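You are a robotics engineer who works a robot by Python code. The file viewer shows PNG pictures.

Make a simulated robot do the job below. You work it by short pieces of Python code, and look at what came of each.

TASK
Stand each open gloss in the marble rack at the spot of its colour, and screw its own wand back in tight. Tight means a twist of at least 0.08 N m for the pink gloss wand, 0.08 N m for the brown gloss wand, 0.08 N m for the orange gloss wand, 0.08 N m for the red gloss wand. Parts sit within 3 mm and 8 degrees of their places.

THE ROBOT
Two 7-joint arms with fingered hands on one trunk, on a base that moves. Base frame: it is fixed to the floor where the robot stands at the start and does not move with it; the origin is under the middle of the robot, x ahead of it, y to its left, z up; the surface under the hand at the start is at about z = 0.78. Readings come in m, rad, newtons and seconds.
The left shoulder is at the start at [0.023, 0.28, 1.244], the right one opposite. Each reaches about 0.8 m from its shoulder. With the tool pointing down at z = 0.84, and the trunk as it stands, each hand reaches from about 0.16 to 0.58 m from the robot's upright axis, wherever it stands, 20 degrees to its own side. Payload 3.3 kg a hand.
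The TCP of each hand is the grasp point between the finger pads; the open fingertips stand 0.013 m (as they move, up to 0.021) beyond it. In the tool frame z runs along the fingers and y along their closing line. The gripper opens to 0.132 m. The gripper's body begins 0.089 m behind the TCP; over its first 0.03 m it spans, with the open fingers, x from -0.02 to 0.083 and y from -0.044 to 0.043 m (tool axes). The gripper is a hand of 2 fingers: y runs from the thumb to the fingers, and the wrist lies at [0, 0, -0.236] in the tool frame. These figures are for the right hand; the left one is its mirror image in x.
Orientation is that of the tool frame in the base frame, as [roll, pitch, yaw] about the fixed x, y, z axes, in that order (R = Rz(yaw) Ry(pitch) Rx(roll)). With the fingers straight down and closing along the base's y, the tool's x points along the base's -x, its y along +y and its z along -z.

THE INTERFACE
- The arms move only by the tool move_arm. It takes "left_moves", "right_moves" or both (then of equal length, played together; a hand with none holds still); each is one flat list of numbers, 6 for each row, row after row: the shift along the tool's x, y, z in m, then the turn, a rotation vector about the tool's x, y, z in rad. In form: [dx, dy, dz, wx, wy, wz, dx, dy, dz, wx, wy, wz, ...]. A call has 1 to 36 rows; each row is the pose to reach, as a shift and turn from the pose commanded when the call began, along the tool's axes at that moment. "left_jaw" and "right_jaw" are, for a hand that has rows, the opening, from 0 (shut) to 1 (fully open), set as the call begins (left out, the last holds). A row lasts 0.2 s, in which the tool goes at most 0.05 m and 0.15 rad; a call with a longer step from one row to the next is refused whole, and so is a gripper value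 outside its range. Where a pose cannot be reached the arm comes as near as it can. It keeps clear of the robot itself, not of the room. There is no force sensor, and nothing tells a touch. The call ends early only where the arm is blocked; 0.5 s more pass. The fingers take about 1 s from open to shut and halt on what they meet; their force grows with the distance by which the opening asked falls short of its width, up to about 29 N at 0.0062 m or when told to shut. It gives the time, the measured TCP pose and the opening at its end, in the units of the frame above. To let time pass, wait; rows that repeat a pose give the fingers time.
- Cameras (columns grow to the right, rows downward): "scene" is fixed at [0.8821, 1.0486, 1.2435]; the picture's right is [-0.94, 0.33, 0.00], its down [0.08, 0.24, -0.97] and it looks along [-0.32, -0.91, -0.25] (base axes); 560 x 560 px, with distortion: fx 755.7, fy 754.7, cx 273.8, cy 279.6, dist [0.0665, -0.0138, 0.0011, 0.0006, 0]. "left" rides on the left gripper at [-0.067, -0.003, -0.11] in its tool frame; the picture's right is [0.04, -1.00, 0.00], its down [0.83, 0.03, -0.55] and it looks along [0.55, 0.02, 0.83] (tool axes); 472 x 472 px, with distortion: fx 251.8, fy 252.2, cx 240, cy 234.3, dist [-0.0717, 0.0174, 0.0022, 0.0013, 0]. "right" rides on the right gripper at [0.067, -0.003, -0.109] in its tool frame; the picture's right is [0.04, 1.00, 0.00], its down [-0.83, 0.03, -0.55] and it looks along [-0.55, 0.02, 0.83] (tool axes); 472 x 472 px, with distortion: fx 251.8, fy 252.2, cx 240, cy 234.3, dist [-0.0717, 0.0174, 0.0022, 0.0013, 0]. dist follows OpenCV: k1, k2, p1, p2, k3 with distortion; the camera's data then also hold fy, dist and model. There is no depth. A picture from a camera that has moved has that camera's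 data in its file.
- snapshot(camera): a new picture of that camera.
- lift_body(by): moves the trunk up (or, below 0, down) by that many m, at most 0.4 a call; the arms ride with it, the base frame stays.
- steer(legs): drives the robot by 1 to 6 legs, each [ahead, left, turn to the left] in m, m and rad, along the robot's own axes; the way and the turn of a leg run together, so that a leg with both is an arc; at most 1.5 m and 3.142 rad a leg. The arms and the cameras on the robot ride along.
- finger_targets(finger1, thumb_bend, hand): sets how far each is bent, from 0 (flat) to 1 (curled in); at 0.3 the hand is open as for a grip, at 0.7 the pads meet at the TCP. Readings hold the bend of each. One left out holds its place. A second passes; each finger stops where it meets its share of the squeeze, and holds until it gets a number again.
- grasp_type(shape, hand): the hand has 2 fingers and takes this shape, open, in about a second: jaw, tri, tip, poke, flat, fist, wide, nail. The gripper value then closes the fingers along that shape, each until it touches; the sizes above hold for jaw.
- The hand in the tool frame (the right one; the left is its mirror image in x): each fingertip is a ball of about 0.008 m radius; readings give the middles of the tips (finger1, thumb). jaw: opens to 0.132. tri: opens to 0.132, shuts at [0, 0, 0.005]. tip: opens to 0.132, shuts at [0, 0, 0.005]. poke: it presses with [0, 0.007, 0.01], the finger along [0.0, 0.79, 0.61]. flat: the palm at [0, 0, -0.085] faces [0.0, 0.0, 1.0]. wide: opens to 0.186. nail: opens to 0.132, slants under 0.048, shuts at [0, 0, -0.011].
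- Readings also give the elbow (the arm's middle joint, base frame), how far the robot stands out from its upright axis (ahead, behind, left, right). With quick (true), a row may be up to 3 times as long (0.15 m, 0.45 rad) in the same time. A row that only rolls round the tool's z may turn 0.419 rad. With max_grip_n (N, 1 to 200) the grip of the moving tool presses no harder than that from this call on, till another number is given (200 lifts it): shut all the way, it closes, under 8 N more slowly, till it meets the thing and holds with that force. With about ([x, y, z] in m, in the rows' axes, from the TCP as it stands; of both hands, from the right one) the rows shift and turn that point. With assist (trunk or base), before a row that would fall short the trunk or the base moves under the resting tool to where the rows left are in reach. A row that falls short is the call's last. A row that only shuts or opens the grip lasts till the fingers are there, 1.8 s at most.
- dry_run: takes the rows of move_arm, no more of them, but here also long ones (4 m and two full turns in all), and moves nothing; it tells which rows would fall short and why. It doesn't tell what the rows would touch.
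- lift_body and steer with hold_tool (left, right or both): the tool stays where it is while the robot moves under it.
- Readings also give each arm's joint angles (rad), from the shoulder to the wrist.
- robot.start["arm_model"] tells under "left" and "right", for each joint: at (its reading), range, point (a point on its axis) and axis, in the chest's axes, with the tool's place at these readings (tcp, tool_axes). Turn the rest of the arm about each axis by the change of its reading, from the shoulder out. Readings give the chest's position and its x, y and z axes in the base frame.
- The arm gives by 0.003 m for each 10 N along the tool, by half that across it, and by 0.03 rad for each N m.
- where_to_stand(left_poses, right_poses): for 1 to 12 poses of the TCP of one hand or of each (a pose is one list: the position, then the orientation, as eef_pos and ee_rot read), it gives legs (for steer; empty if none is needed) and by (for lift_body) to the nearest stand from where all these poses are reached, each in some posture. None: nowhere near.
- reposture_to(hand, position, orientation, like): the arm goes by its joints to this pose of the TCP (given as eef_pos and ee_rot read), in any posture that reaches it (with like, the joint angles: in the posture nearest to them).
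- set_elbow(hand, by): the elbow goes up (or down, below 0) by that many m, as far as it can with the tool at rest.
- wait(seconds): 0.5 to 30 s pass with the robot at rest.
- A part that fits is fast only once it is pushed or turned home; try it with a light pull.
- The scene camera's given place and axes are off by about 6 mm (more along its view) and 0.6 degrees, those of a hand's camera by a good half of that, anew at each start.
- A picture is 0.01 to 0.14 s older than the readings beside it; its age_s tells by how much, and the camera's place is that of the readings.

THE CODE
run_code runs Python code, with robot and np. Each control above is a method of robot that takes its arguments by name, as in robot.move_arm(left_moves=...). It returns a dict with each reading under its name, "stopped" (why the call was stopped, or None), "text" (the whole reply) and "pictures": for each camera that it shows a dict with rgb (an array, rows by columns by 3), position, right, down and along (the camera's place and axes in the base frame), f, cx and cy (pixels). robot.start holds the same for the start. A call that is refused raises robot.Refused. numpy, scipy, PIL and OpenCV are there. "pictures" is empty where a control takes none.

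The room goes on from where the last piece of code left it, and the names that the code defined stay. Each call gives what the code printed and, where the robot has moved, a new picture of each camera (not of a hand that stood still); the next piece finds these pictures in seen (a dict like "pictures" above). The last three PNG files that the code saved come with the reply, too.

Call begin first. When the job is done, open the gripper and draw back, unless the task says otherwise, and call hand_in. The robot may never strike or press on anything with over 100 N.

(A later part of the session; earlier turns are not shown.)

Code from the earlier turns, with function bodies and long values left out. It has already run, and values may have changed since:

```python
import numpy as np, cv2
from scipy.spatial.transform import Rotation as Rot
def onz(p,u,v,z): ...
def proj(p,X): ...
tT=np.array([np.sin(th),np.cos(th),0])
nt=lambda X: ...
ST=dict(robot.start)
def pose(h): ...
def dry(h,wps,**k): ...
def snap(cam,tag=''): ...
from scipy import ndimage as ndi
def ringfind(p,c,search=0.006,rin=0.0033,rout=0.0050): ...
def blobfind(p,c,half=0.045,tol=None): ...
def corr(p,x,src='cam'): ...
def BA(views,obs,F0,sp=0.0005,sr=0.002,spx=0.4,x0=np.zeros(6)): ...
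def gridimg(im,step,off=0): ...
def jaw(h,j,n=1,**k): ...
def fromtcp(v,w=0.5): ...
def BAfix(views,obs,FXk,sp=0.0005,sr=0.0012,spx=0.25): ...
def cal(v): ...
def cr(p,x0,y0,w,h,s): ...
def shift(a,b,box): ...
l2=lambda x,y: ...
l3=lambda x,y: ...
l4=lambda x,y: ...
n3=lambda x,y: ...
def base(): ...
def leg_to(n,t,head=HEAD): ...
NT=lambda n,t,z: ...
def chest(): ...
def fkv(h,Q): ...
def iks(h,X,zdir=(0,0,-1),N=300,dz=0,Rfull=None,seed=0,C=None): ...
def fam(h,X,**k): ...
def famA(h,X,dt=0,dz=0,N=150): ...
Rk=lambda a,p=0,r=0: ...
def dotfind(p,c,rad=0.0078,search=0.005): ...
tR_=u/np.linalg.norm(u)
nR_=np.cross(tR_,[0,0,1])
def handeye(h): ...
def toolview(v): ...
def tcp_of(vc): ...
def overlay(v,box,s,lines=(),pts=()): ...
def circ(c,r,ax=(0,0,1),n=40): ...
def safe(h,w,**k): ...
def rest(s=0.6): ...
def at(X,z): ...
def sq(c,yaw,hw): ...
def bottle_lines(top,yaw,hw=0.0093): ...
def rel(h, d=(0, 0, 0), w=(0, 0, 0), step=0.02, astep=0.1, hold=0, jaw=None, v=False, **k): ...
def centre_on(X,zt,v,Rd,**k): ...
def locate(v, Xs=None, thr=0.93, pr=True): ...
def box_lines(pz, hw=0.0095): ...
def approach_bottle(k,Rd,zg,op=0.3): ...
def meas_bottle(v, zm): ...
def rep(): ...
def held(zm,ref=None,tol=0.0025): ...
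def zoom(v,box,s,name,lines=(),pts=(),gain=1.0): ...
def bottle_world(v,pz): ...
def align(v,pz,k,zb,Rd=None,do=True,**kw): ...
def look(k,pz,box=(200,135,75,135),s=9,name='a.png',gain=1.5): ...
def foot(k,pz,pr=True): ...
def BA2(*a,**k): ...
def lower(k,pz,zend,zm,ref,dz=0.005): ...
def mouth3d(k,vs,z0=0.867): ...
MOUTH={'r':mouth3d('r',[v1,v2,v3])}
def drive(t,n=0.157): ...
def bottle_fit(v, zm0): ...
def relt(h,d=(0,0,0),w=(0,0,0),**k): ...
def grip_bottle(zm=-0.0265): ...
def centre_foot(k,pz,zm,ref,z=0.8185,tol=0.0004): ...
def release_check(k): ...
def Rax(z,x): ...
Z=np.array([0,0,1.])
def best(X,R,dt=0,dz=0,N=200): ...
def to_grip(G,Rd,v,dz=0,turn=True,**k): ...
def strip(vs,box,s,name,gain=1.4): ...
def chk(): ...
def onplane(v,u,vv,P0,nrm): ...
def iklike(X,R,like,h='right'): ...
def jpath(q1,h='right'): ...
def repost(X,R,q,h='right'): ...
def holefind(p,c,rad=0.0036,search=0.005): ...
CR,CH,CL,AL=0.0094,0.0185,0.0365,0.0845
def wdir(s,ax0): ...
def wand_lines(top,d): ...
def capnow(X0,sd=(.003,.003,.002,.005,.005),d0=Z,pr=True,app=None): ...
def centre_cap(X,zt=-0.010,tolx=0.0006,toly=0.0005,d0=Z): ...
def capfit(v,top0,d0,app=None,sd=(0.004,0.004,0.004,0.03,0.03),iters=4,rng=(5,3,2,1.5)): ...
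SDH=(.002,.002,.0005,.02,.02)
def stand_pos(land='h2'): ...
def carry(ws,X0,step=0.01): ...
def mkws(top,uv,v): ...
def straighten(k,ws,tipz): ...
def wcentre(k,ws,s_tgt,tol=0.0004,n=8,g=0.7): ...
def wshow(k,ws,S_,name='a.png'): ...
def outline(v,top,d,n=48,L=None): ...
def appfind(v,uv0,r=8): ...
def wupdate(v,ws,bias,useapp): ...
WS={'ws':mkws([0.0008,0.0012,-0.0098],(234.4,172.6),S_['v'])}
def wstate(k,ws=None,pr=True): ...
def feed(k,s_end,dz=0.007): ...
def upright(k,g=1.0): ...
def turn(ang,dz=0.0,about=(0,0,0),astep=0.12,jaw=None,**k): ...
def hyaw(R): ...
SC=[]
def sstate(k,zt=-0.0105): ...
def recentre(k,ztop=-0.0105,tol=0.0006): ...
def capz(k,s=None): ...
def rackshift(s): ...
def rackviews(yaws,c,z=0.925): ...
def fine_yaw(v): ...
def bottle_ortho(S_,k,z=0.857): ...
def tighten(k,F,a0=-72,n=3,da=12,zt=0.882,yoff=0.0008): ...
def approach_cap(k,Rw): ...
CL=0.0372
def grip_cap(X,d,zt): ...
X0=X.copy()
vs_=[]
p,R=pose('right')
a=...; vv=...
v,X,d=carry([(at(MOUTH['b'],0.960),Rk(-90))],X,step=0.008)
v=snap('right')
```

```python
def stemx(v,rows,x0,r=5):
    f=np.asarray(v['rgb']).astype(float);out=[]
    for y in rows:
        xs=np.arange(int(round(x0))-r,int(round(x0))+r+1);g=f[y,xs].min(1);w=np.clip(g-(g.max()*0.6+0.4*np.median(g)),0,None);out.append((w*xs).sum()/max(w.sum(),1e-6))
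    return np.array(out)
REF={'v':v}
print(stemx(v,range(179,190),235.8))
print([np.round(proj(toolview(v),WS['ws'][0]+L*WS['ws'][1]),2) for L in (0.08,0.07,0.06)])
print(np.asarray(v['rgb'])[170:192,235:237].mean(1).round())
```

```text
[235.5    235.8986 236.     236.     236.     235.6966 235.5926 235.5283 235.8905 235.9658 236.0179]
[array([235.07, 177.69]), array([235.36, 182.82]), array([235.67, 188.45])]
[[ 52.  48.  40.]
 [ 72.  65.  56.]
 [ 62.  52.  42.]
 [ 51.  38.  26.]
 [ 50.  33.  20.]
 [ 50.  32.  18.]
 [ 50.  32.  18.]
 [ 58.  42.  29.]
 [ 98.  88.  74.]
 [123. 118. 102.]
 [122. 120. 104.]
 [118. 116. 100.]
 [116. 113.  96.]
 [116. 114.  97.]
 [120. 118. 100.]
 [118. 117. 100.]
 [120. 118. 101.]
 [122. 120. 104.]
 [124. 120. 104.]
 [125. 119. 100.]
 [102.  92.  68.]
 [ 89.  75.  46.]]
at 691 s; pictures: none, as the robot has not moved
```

```python
def edge_row(v,x,y0,r=3,sign=1):
    f=np.asarray(v['rgb']).astype(float).min(2);ys=np.arange(y0-r,y0+r+.01,.1)
    p=lambda dy:np.mean([ndi.map_coordinates(f,[ys+dy,np.full_like(ys,x+dx)],order=1) for dx in(-.5,0,.5)],0)
    g=sign*(p(.7)-p(-.7));w=np.clip(g-0.6*g.max(),0,None);return (w*ys).sum()/max(w.sum(),1e-6),g.max()
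def setref(v,top,d):
    tv=toolview(v);top=np.array(top,float);u=proj(tv,top+0.07*d);sx=stemx(v,range(int(u[1])-3,int(u[1])+5),u[0]).mean()
    A=onz(tv,sx,u[1]+.5,top[2]+0.07);d=np.array([d[0],(A[1]-top[1])/0.07,1.]);d/=np.linalg.norm(d)
    X,dd,_=capfit(tv,top,d,sd=(.003,.003,.0003,.005,.005))
    ua=proj(tv,top+0.0795*d);uc=proj(tv,top+CL*d+[CR,0,0])
    WS.update(ws=(top,d),bias=(X-top,None),ea=edge_row(v,ua[0],ua[1])[0]-ua[1],ec=edge_row(v,uc[0],uc[1],sign=-1)[0]-uc[1]);print(WS)
def wstate(k,ws=None,pr=True):
    v=snap('right','wand');vl=locate(v,pr=False);T,R=tcp_of(vl);top,d=WS['ws'];tv=toolview(v)
    X,dd,_=capfit(tv,top+WS['bias'][0],d,sd=(.003,.003,.0003,.005,.005))
    t_=X-WS['bias'][0];t_[2]=top[2]
    s=(MOUTH[k][2]-(T+R@top)[2])/(R@d)[2]     # wand length above the mouth
    ua=proj(tv,top+0.0795*d);uc=proj(tv,top+CL*d+[CR,0,0])
    ra,qa=edge_row(v,ua[0],ua[1]+WS['ea']);rc,qc=edge_row(v,uc[0],uc[1]+WS['ec'],sign=-1)
    dn=d.copy()
    if s>0.084 and qa>15: A=onz(tv,ua[0],ra-WS['ea'],(top+0.0795*d)[2]);dn[0]=(A[0]-t_[0])/0.0795
    if s>0.072:
        L=min(0.07,(s-0.008+0.058)/2);u=proj(tv,top+L*d);y=int(round(u[1]));sx=np.median(stemx(v,range(y-2,y+3),u[0]))
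        A=onz(tv,sx,y,(top+L*d)[2]);dn[1]=(A[1]-t_[1])/L
    dn/=np.linalg.norm(dn);ws=(t_,dn);WS['ws']=ws;top=T+R@ws[0];d=R@ws[1]
    s=(MOUTH[k][2]-top[2])/d[2];sc=np.clip(s,CL,0.091);e=(top+d*sc-MOUTH[k])*[1,1,0]
    if pr: print('  off',np.round([e@nR_*1e3,e@tR_*1e3],2),'tip %.1f'%((s-0.091)*1e3),'cap %.1f'%((s-CL)*1e3),'tilt',np.round([d@nR_,d@tR_],3),'| top',np.round(ws[0]*1e3,1),np.round(ws[1][:2],3),'edge %.2f'%(rc-WS['ec']-uc[1]),'w',ST['right_gripper_width'])
    return dict(v=v,vl=vl,T=T,R=R,top=top,d=d,e=e,s=s,X=X,dd=dd)
setref(v,[-0.0005,0.0011,-0.0122],np.array([0.006,-0.036,1]))
straighten('b',None,0.008)
S_=wcentre('b',None,0.091+0.004);wshow('b',WS['ws'],S_)
```

```text
{'ws': (array([-0.0005,  0.0011, -0.0122]), array([ 0.006 , -0.0307,  0.9995])), 'bias': (array([0.    , 0.0001, 0.    ]), None), 'ea': np.float64(-0.4860979474081262), 'ec': np.float64(-0.08177360465865036)}
  off [ 0.96 -0.6 ] tip 16.1 cap 69.9 tilt [ 0.03  -0.007] | top [ -0.5   1.1 -12.2] [ 0.006 -0.029] edge 0.02 w 0.015
  off [1.23 0.69] tip 8.0 cap 61.8 tilt [ 0.003 -0.001] | top [ -0.5   1.1 -12.2] [ 0.006 -0.03 ] edge -0.08 w 0.015
  off [-0.66  0.25] tip 3.5 cap 57.3 tilt [ 0.003 -0.001] | top [ -0.5   1.1 -12.2] [ 0.006 -0.029] edge -0.07 w 0.015
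  off [-1.21  0.24] tip 3.5 cap 57.3 tilt [-0.008 -0.001] | top [ -0.4   0.7 -12.2] [ 0.005 -0.018] edge -0.01 w 0.0147
  off [-1.19 -0.36] tip 3.5 cap 57.3 tilt [-0.01  0.  ] | top [ -0.4   0.6 -12.2] [ 0.004 -0.017] edge 0.02 w 0.0147
  off [ 0.02 -0.2 ] tip 4.8 cap 58.6 tilt [-0.011  0.   ] | top [ -0.4   0.6 -12.2] [ 0.004 -0.018] edge -0.04 w 0.0147
at 696 s; pictures: scene, right, a.png
```

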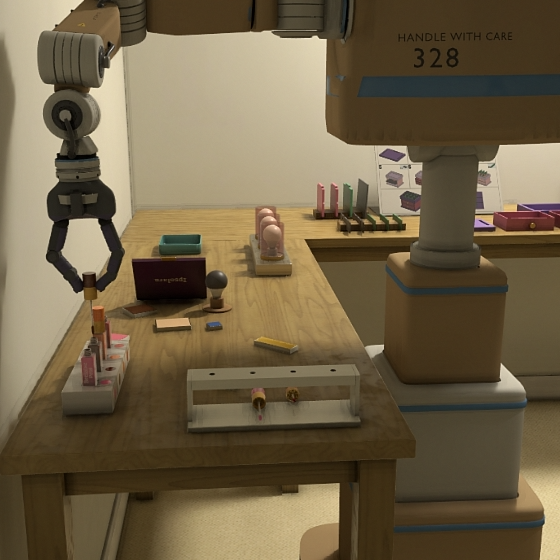

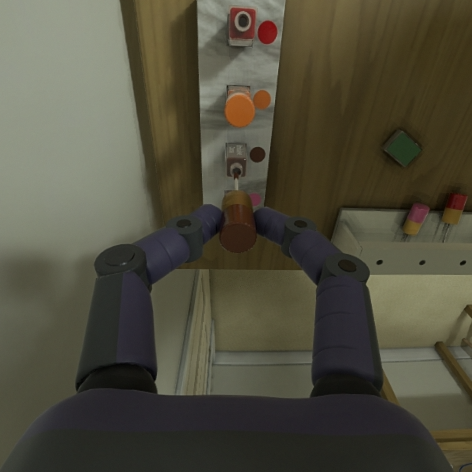

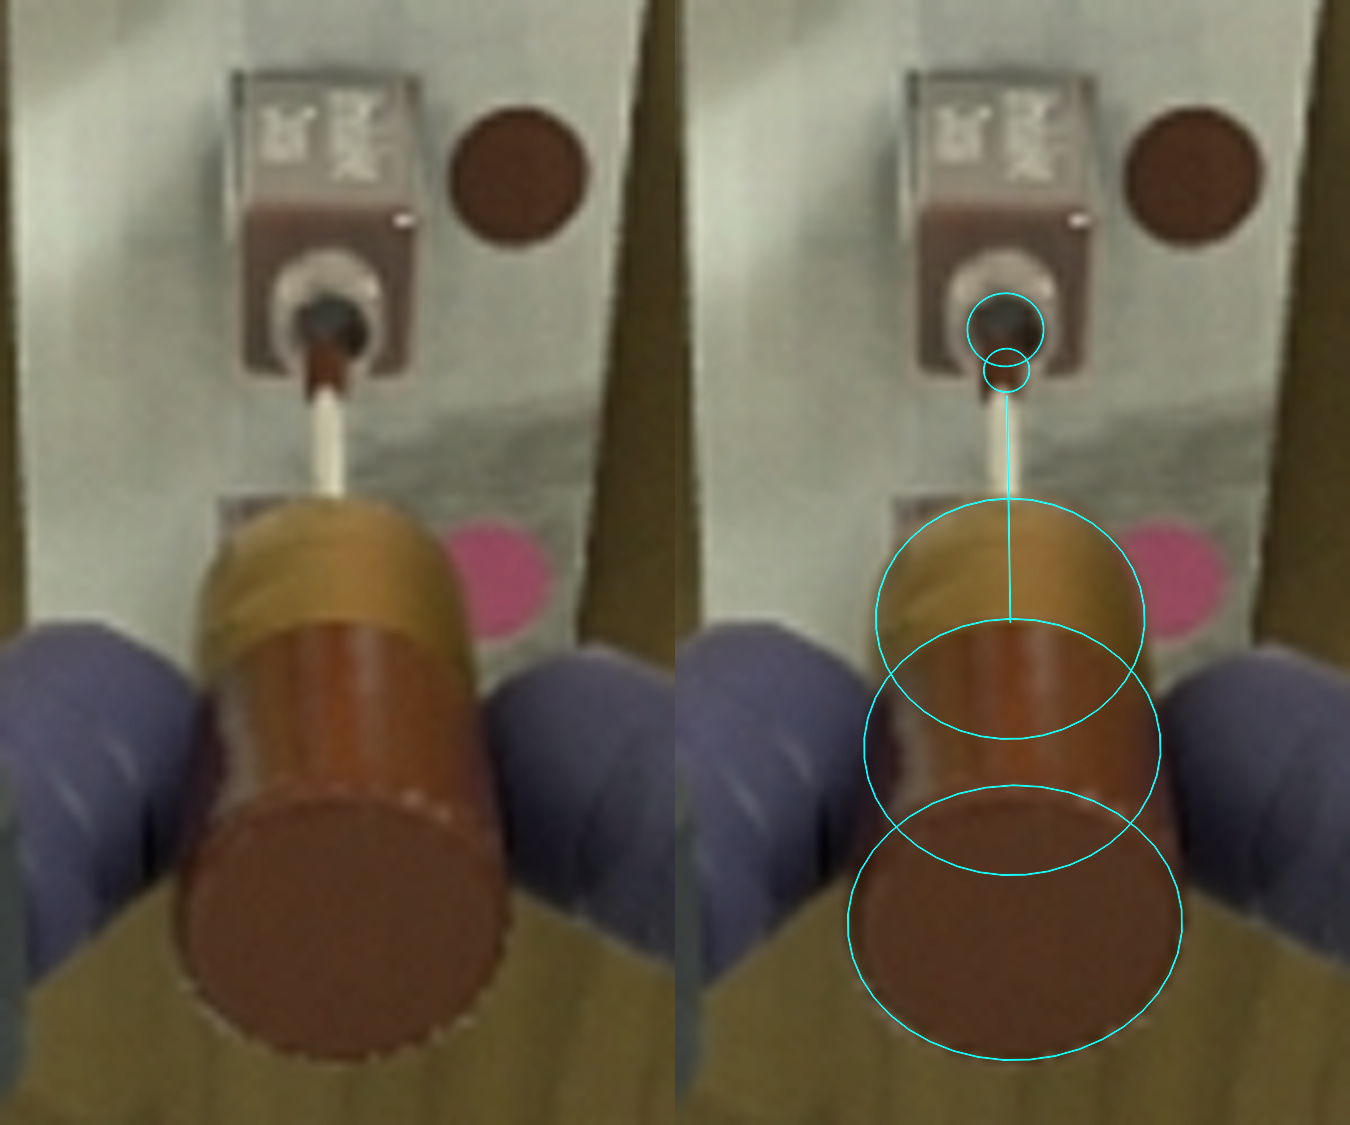

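```python
S_=feed('b',0.091-0.016,dz=0.005);wshow('b',WS['ws'],S_)
```

```text
off [-0.07 -0.16] tip 4.8 cap 58.6 tilt [-0.012  0.001] | top [ -0.4   0.6 -12.2] [ 0.004 -0.017] edge -0.07 w 0.0147
  off [0.77 0.66] tip -1.5 cap 52.3 tilt [-0.012  0.002] | top [ -0.4   0.6 -12.2] [ 0.004 -0.017] edge -0.02 w 0.0147
  off [-0.26  0.28] tip -5.8 cap 48.0 tilt [-0.016  0.001] | top [ -0.4   0.5 -12.2] [ 0.005 -0.012] edge -0.08 w 0.0147
  off [ 0.04 -0.24] tip -10.6 cap 43.2 tilt [-0.016  0.001] | top [ -0.5   0.5 -12.2] [ 0.005 -0.012] edge -0.00 w 0.0147
  off [0.39 0.71] tip -15.7 cap 38.1 tilt [-0.018  0.   ] | top [ -0.5   0.5 -12.2] [ 0.005 -0.01 ] edge -0.06 w 0.0147
at 703 s; pictures: scene, right, b.png, a.png
```

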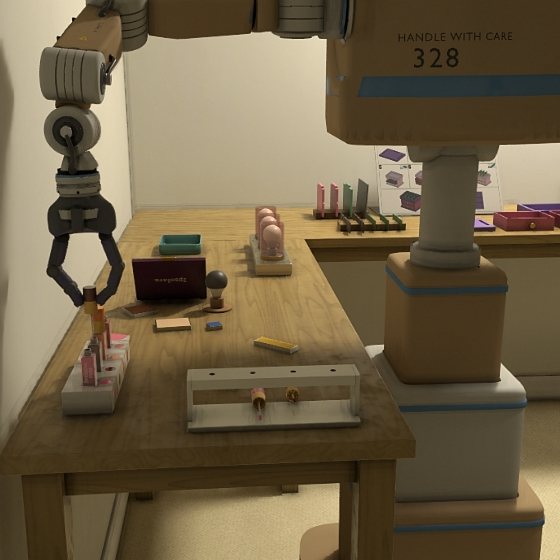

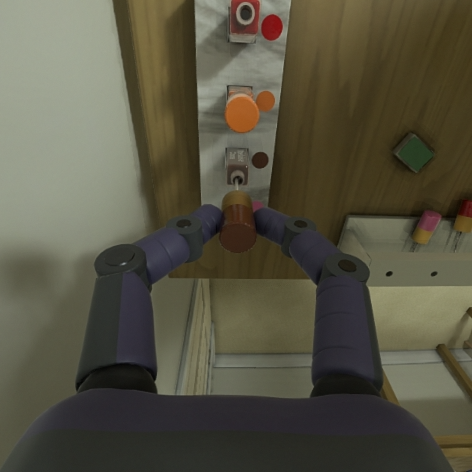

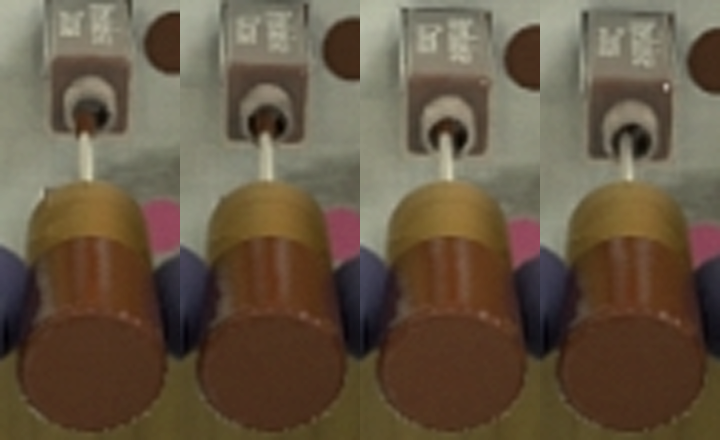

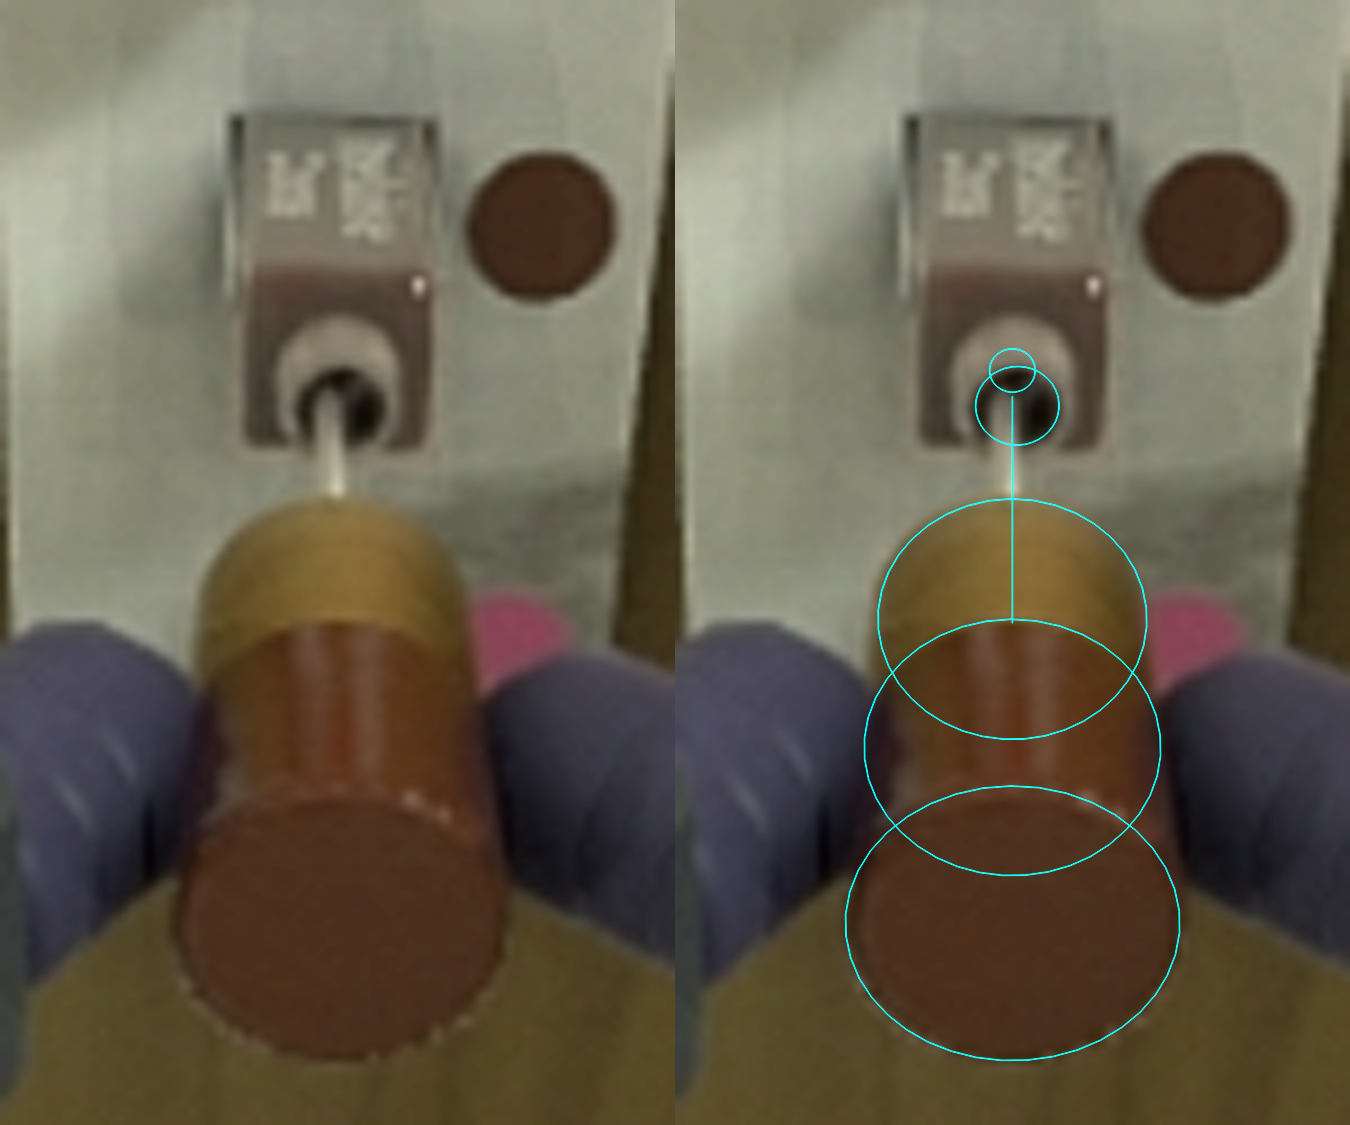

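```python
def upright(k,g=1.0):
    S_=wstate(k);w=g*np.cross(S_['d'],-Z);dR=Rot.from_rotvec(w).as_matrix();c=S_['top']+np.clip(S_['s'],CL,0.091)*S_['d']
    rel('right',c-0.7*S_['e']+dR@(S_['T']-c)-S_['T'],w,step=0.003,astep=0.02);rest()
upright('b',0.9)
S_=feed('b',CL+0.004,dz=0.007)
S_=wcentre('b',None,CL+0.003);wshow('b',WS['ws'],S_);print(S_['T'])
```

```text
off [0.38 0.71] tip -15.9 cap 37.9 tilt [-0.018  0.   ] | top [ -0.5   0.5 -12.2] [ 0.005 -0.01 ] edge -0.09 w 0.0147
  off [-0.66  0.39] tip -15.7 cap 38.1 tilt [-0.009 -0.001] | top [ -0.5   0.5 -12.2] [ 0.005 -0.01 ] edge -0.14 w 0.0147
  off [-0.5  -0.47] tip -22.4 cap 31.4 tilt [-0.009 -0.001] | top [ -0.5   0.5 -12.2] [ 0.005 -0.01 ] edge 0.25 w 0.0147
  off [-0.18  0.3 ] tip -29.3 cap 24.5 tilt [-0.009 -0.001] | top [ -0.5   0.5 -12.2] [ 0.005 -0.01 ] edge 1.53 w 0.0147
  off [ 0.86 -0.07] tip -35.6 cap 18.2 tilt [-0.009 -0.   ] | top [ -0.5   0.5 -12.2] [ 0.005 -0.01 ] edge -2.18 w 0.0147
  off [0.46 0.96] tip -43.3 cap 10.5 tilt [-0.01  -0.001] | top [ -0.5   0.5 -12.2] [ 0.005 -0.01 ] edge -1.62 w 0.0147
  off [-0.13 -0.3 ] tip -50.0 cap 3.8 tilt [-0.01  -0.001] | top [ -0.6   0.5 -12.2] [ 0.005 -0.01 ] edge 1.63 w 0.0147
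  off [-0.12 -0.3 ] tip -50.0 cap 3.8 tilt [-0.01  -0.001] | top [ -0.5   0.5 -12.2] [ 0.005 -0.01 ] edge 1.55 w 0.0147
[ 0.7824 -0.025   0.8947]
at 712 s; pictures: scene, right, b.png, a.png
```

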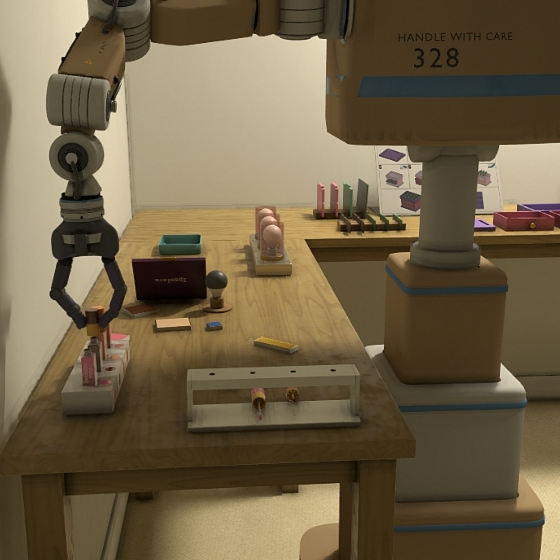

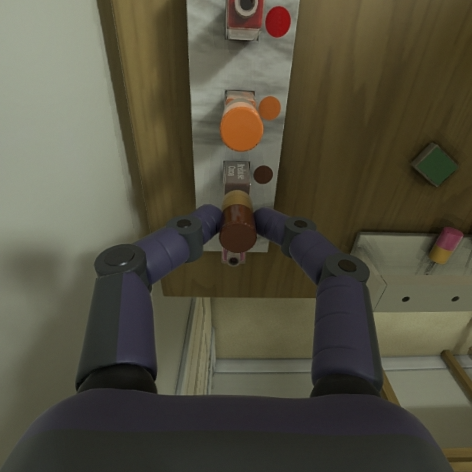

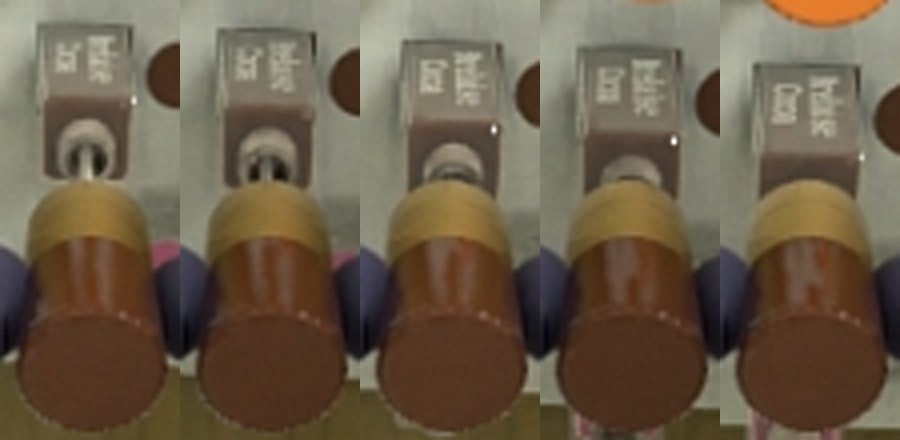

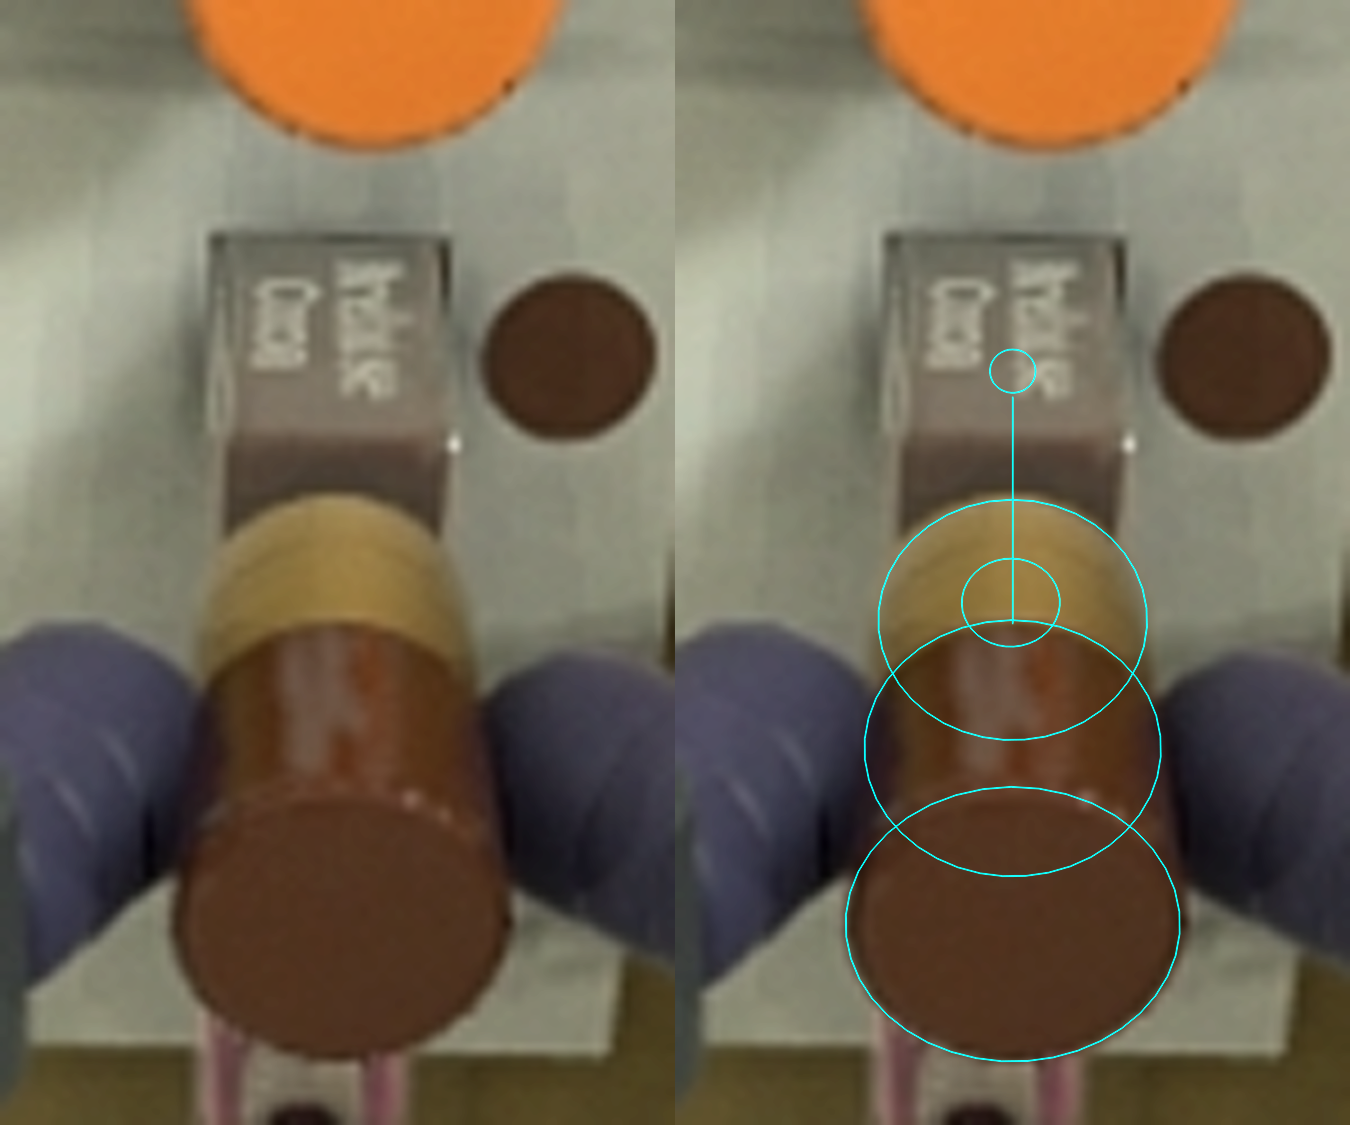

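```python
def seat(k,n=5,dz=0.002,zmin=0.8855):
    S0=wstate(k,pr=False);vs=[S0['v']];S_=S0
    for i in range(n):
        if S_['T'][2]<zmin+0.0005: break
        rel('right',-0.5*S_['e']+[0,0,-dz],step=0.001);rest(0.5);S_=wstate(k);vs.append(S_['v'])
        sh=shift(S0['v'],S_['v'],(222,205,32,30))[0];print('     Tz %.4f'%S_['T'][2],'cap px shift',np.round(sh,2),np.round(np.ravel(ST['right_fingertips'])*1e3,1))
        if abs(sh[1])>0.5: break
    strip(vs,(210,150,55,110),4.2,'a.png');return S_
S_=seat('b',5)
```

```text
off [-0.08 -0.11] tip -50.9 cap 2.9 tilt [-0.01 -0.  ] | top [ -0.6   0.5 -12.2] [ 0.005 -0.01 ] edge 1.70 w 0.0147
     Tz 0.8938 cap px shift [-0.01  0.07] [  0.   14.9   5.2   0.3 -15.4   5.5]
  off [-0.12  0.04] tip -53.4 cap 0.4 tilt [-0.01 -0.  ] | top [ -0.6   0.6 -12.2] [ 0.005 -0.01 ] edge 0.26 w 0.0147
     Tz 0.8914 cap px shift [0.08 0.13] [ -0.6  16.    4.5   0.3 -15.4   5.5]
  off [-0.   -0.43] tip -55.3 cap -1.5 tilt [-0.01  -0.001] | top [ -0.6   0.6 -12.2] [ 0.005 -0.01 ] edge -2.59 w 0.0147
     Tz 0.8894 cap px shift [0.12 0.17] [ -0.6  16.    4.5   0.3 -15.4   5.5]
  off [-0.53 -0.07] tip -57.5 cap -3.7 tilt [-0.009 -0.001] | top [ -0.5   0.6 -12.2] [ 0.005 -0.01 ] edge -2.77 w 0.0148
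     Tz 0.8872 cap px shift [0.14 0.06] [ -0.6  16.    4.5   0.3 -15.4   5.5]
  off [-0.32  0.34] tip -58.6 cap -4.8 tilt [-0.01  -0.001] | top [ -1.    0.6 -12.2] [ 0.005 -0.01 ] edge -2.60 w 0.0148
     Tz 0.8861 cap px shift [0.14 0.7 ] [ -0.6  16.    4.5   0.3 -15.4   5.5]
at 719 s; pictures: scene, right, a.png
```

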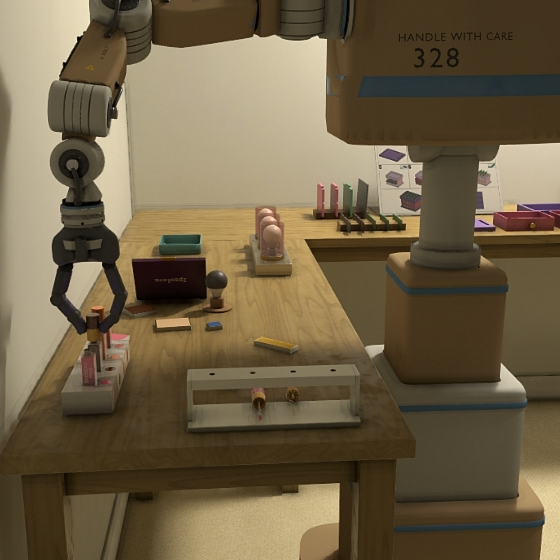

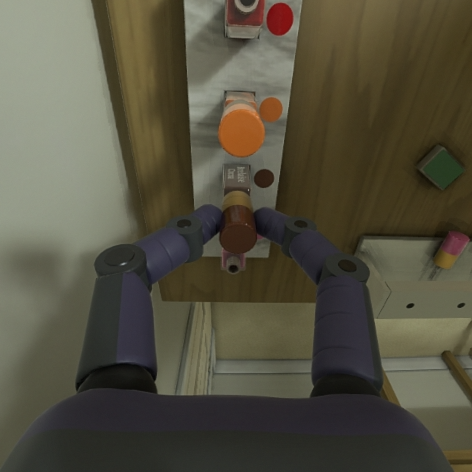

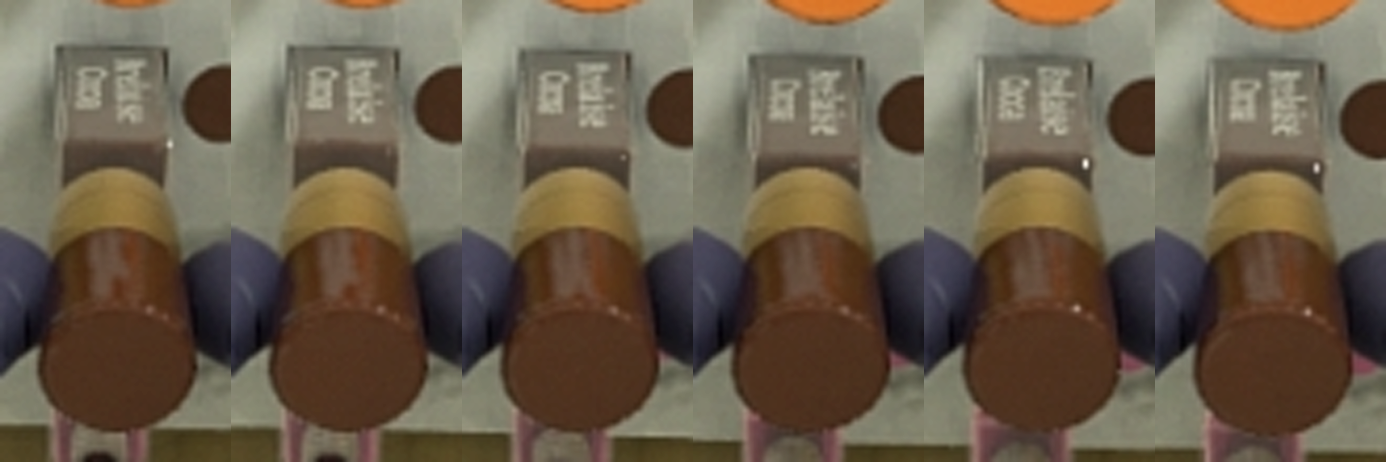

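```python
def capz(k,vl,z0=0.898):
    X,d,e=capfit(vl,at(MOUTH[k],z0),-Z,sd=(.0001,.0001,.004,.002,.002));return X[2]
def sstate(k,zt=None):
    v=snap('right','screw');vl=locate(v,pr=False);T,R=tcp_of(vl);z=capz(k,vl,CZ[k]);CZ[k]=z
    X,dd,e=capfit(toolview(v),np.array([0.0,0,T[2]-z]),Z,sd=(.003,.003,.0003,.005,.005))
    o=T+R@np.array([0,0.0003,0.005])-MOUTH[k];s=snap('scene');SC.append(s)
    print('  yaw %.1f q7 %.2f'%(hyaw(R),ST['right_joint angles'][6]),'off',np.round([o@nR_*1e3,o@tR_*1e3],1),'Tz %.4f'%T[2],'capz %.4f'%z,'tilt',np.round([R[:,2]@nR_,R[:,2]@tR_],3),'fit',np.round(X*1e3,1),'w',ST['right_gripper_width'],'rack',rackshift(s))
    return dict(v=v,vl=vl,T=T,R=R,X=X,dd=dd,o=o,z=z)
CZ={k:0.899 for k in 'robp'}
Ss=[sstate('b')]
turn(np.radians(28),0.0008,(-0.0005,0.0005,0),astep=0.1);rest(0.5);Ss.append(sstate('b'))
turn(np.radians(28),0.0004,(-0.0005,0.0005,0),astep=0.1);rest(0.5);Ss.append(sstate('b'))
strip([s['v'] for s in Ss],(165,120,145,150),3.2,'a.png')
```

```text
yaw -90.0 q7 0.01 off [ 0.  -0.6] Tz 0.8861 capz 0.8990 tilt [-0.02   0.004] fit [ -0.5   0.6 -12.9] w 0.0148 rack [ 0.03 -0.03]
  yaw -118.1 q7 0.51 off [ 0.1 -0.6] Tz 0.8858 capz 0.8991 tilt [-0.016  0.009] fit [ -0.6   0.7 -13.3] w 0.0149 rack [-0.02 -0.02]
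  yaw -145.9 q7 0.97 off [0.7 0.2] Tz 0.8852 capz 0.9009 tilt [-0.014  0.009] fit [  0.6   0.6 -15.6] w 0.015 rack [ 0.   -0.03]
at 723 s; pictures: scene, right, a.png
```

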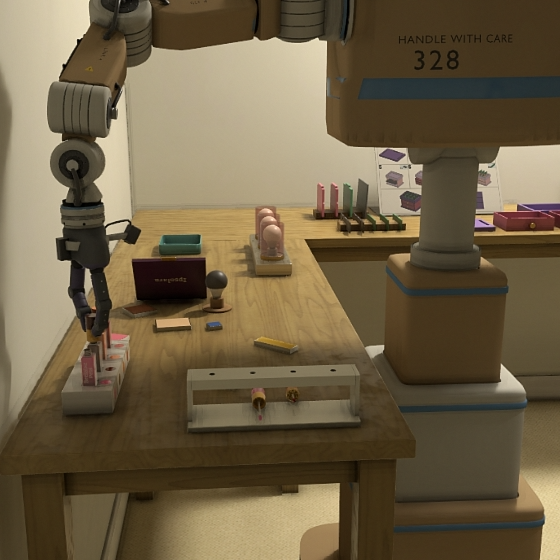

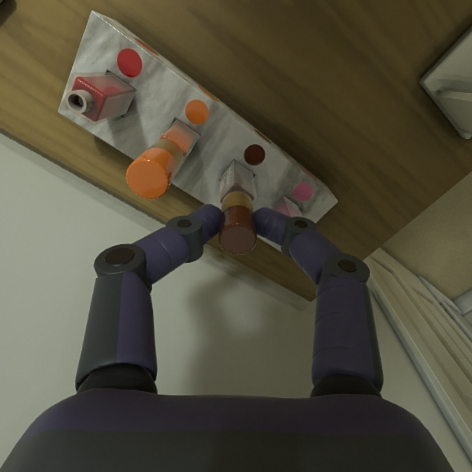

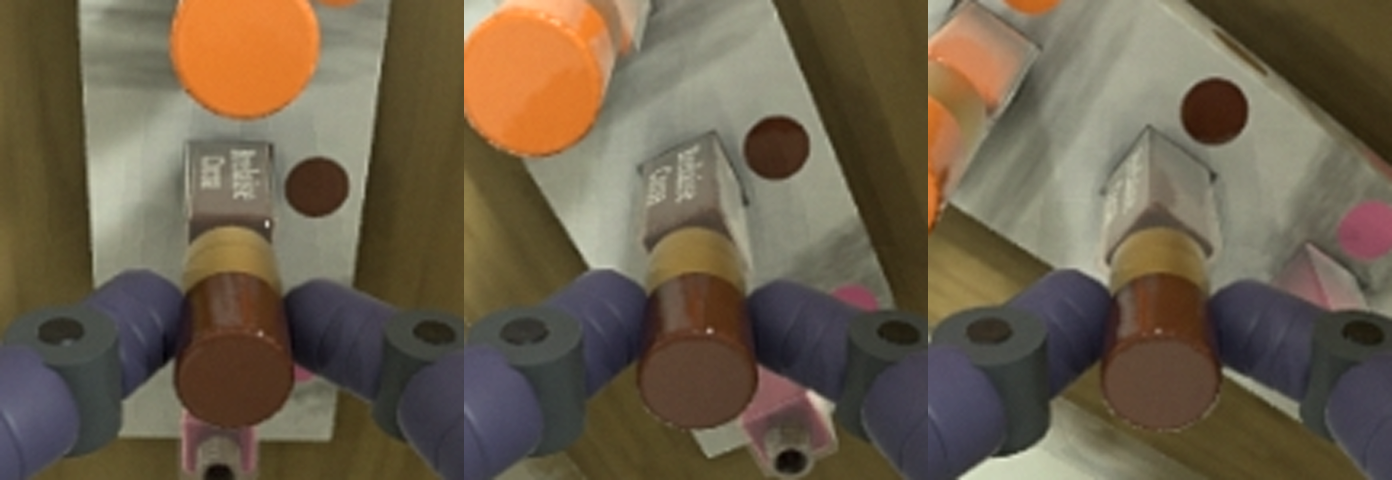

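```python
def regrip(k,Tz,F,a0,yoff=0.0003):
    jaw('right',0.24);rest(0.5)
    R=pose('right')[1];turn(np.radians(hyaw(R)-a0),astep=0.2);rest(0.5)
    for i in range(5):
        v=locate(snap('right'),pr=False);T,R=tcp_of(v);e=at(MOUTH[k],Tz)-T-R@np.array([0,yoff,0]);w=np.cross(R[:,2],-Z)
        if np.linalg.norm(e)<0.0008 and np.linalg.norm(w)<0.008: break
        rel('right',0.8*e,0.9*w*(np.linalg.norm(w)>0.005),step=0.003,astep=0.02);rest(0.5)
    S=[sstate(k)];jaw('right',0.0,max_grip_n=F);rest(0.5);S.append(sstate(k));return S
def stroke(k,Tz,F=6,a0=-36,tot=108,n=3,push=0.0005,pitch=0.0036,name='a.png'):
    S=regrip(k,Tz,F,a0);r0=rackshift(SC[-2])
    for i in range(n):
        turn(np.radians(tot/n),pitch*tot/n/360+push*(i==0),(0,0.0003,0),astep=0.1);rest(0.5);S.append(sstate(k))
        sh=shift(S[1]['v'],S[-1]['v'],(222,225,32,32))[0];print('     cap px',np.round(sh,2))
        if np.abs(sh).max()>2.5 or np.abs(rackshift(SC[-1])-r0).max()>0.4: print('cap or rack shifted');break
    strip([s['v'] for s in S],(195,130,85,135),3.3,name);return S
Ss=stroke('b',0.8865)
```

```text
no spots
no spots
no spots
no spots
no spots
no spots
  yaw -36.2 q7 -0.87 off [-0.5 -0.1] Tz 0.8865 capz 0.9003 tilt [-0.001  0.001] fit [ -0.    0.1 -13.7] w 0.0341 rack [ 0.03 -0.01]
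no spots
  yaw -36.2 q7 -0.87 off [ 0.1 -0.8] Tz 0.8868 capz 0.8992 tilt [-0.001  0.001] fit [ -0.5   1.2 -12.4] w 0.0164 rack [ 0.01 -0.02]
  yaw -72.0 q7 -0.28 off [0.7 0.3] Tz 0.8859 capz 0.8991 tilt [-0.004  0.004] fit [  0.    1.  -13.2] w 0.0163 rack [ 0.02 -0.  ]
     cap px [-0.88 -0.24]
  yaw -108.1 q7 0.32 off [0.8 0.2] Tz 0.8855 capz 0.8995 tilt [-0.006  0.008] fit [  0.4   1.1 -13.9] w 0.0165 rack [-0.03 -0.03]
     cap px [-0.3   0.22]
  yaw -144.5 q7 0.95 off [-0.2  0.5] Tz 0.8849 capz 0.8985 tilt [0.    0.002] fit [  0.    1.2 -13.6] w 0.0165 rack [-0.02 -0.03]
     cap px [-1.94 -1.62]
at 741 s; pictures: scene, a.png
```

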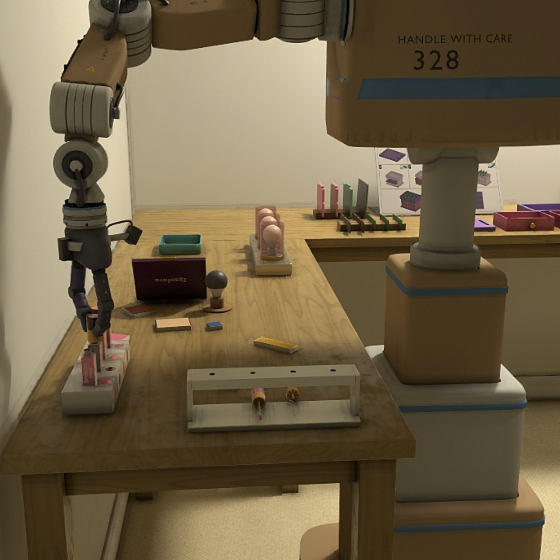

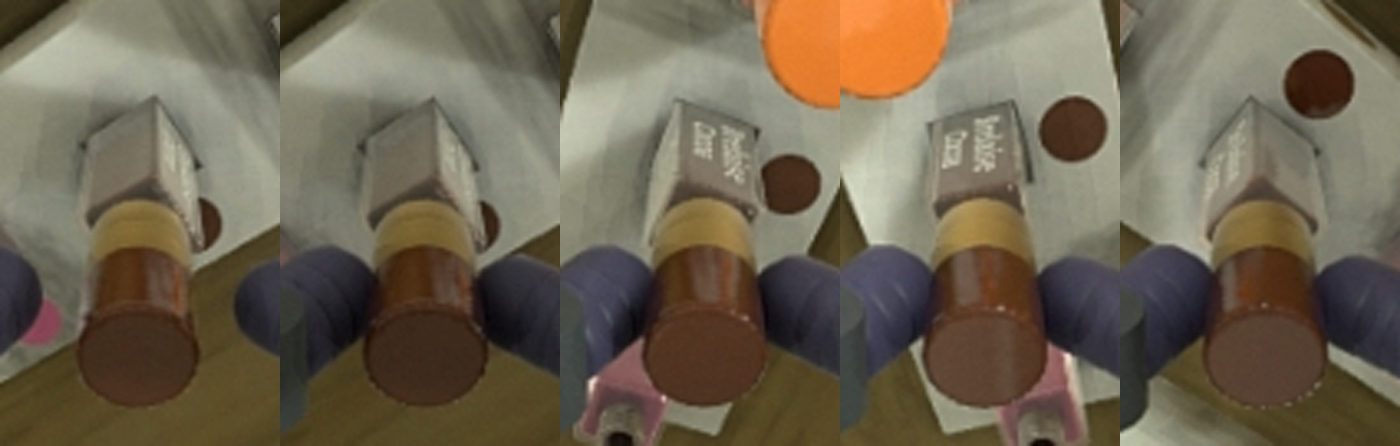

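```python
def regrip(k,Tz,F,a0,yoff=0.0006):
    jaw('right',0.24);rest(0.5)
    R=pose('right')[1];am=min(a0,-65);turn(np.radians(hyaw(R)-am),about=(0,yoff,0),astep=0.2);rest(0.5)
    for i in range(5):
        v=locate(snap('right'),pr=False);T,R=tcp_of(v);e=at(MOUTH[k],Tz)-T-R@np.array([0,yoff,0]);w=np.cross(R[:,2],-Z)
        if np.linalg.norm(e)<0.0007 and np.linalg.norm(w)<0.008: break
        rel('right',0.8*e,0.9*w*(np.linalg.norm(w)>0.005),step=0.003,astep=0.02);rest(0.5)
    S=[sstate(k)]
    if a0>am: turn(np.radians(am-a0),about=(0,yoff,0),astep=0.15);rest(0.5)
    jaw('right',0.0,max_grip_n=F);rest(0.5);S.append(sstate(k));return S
def stroke(k,Tz,F=6,a0=-36,tot=108,n=3,push=0.0005,pitch=0.0036,name='a.png'):
    S=regrip(k,Tz,F,a0);r0=rackshift(SC[-2])
    for i in range(n):
        turn(np.radians(tot/n),pitch*tot/n/360+push*(i==0),(0,0.0008,0),astep=0.1);rest(0.5);S.append(sstate(k))
        dv=np.linalg.norm(proj(toolview(S[1]['v']),S[-1]['X'])-proj(toolview(S[1]['v']),S[1]['X']))
        if dv>3.5 or np.abs(rackshift(SC[-1])-r0).max()>0.4: print('cap or rack shifted',dv);break
    strip([s['v'] for s in S],(195,130,85,135),3.3,name);return S
Ss=stroke('b',0.8858)
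```

```text
no spots
no spots
no spots
no spots
no spots
no spots
  yaw -65.0 q7 -0.41 off [ 0.6 -1.1] Tz 0.8864 capz 0.8990 tilt [0.001 0.001] fit [ -1.4   0.5 -12.4] w 0.0333 rack [ 0.01 -0.02]
no spots
  yaw -36.2 q7 -0.90 off [ 1.5 -0.5] Tz 0.8877 capz 0.8996 tilt [-0.005  0.001] fit [ -1.5   1.6 -11.8] w 0.0144 rack [ 0.   -0.02]
  yaw -72.1 q7 -0.29 off [ 1.6 -1.5] Tz 0.8862 capz 0.8979 tilt [0.001 0.004] fit [ -1.9   1.4 -11.6] w 0.014 rack [-0.02 -0.02]
  yaw -108.0 q7 0.31 off [ 0.9 -1.2] Tz 0.8871 capz 0.8998 tilt [-0.006  0.004] fit [ -1.    1.5 -12.6] w 0.014 rack [ 0.05 -0.02]
  yaw -144.0 q7 0.94 off [ 0.2 -1.5] Tz 0.8859 capz 0.8995 tilt [-0.007  0.002] fit [ -0.8   1.6 -13.6] w 0.0141 rack [ 0.05 -0.01]
at 760 s; pictures: scene, a.png
```

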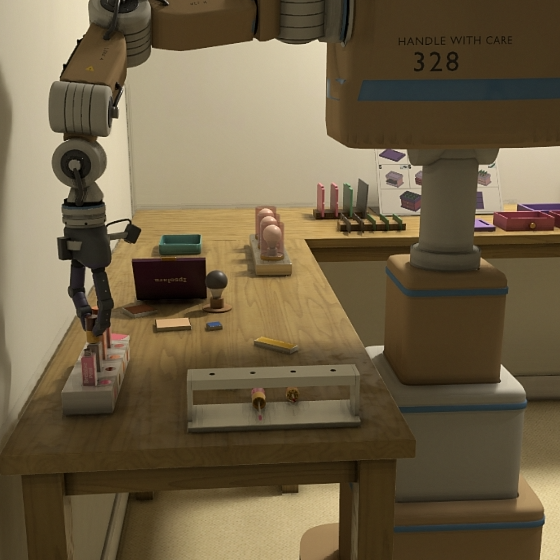

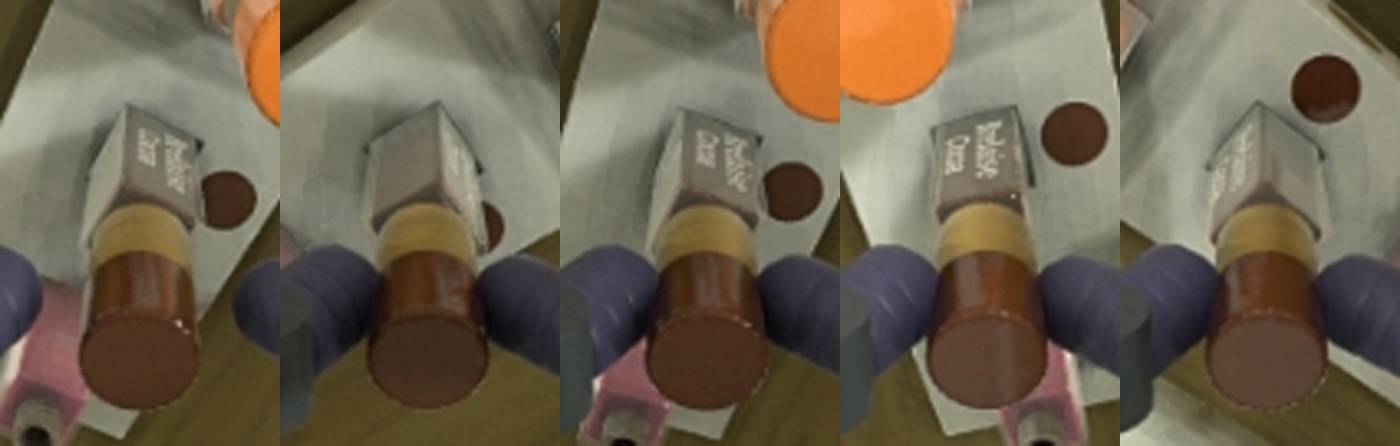

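```python
def regrip(k,Tz,F,a0,yoff=0.0008,am=-80):
    jaw('right',0.24);rest(0.5)
    R=pose('right')[1];am=min(a0,am);turn(np.radians(hyaw(R)-am),about=(0,yoff,0),astep=0.2);rest(0.5)
    for i in range(5):
        v=locate(snap('right'),pr=False);T,R=tcp_of(v);e=at(MOUTH[k],Tz)-T-R@np.array([0,yoff,0]);w=np.cross(R[:,2],-Z)
        if np.linalg.norm(e)<0.0007 and np.linalg.norm(w)<0.008: break
        rel('right',0.8*e,0.9*w*(np.linalg.norm(w)>0.005),step=0.003,astep=0.02);rest(0.5)
    S=[sstate(k)]
    if a0>am: turn(np.radians(am-a0),about=(0,yoff,0),astep=0.15);rest(0.5)
    jaw('right',0.0,max_grip_n=F);rest(0.5);S.append(sstate(k));return S
Ss=stroke('b',0.8855,F=8,push=0.0012)
```

```text
yaw -80.2 q7 -0.13 off [ 0.8 -0.2] Tz 0.8856 capz 0.8980 tilt [-0.004  0.001] fit [ -0.5   0.7 -12.3] w 0.0325 rack [-0.02 -0.01]
no spots
  yaw -36.1 q7 -0.89 off [1.3 1.5] Tz 0.8857 capz 0.9002 tilt [-0.005  0.007] fit [ -0.3   0.2 -14.4] w 0.0154 rack [ 0.02 -0.01]
  yaw -71.9 q7 -0.29 off [ 1.5 -0.1] Tz 0.8843 capz 0.8985 tilt [-0.003  0.002] fit [ -0.5   0.6 -14. ] w 0.0153 rack [-0.   -0.02]
  yaw -108.0 q7 0.33 off [0.1 0. ] Tz 0.8838 capz 0.8987 tilt [-0.001 -0.002] fit [ -0.1   0.6 -14.7] w 0.0153 rack [ 0.04 -0.01]
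  yaw -144.2 q7 0.93 off [ 0.4 -0.5] Tz 0.8834 capz 0.8988 tilt [-0.002  0.001] fit [ -0.1   0.5 -15.3] w 0.0153 rack [ 0.05 -0.02]
at 775 s; pictures: scene, a.png
```

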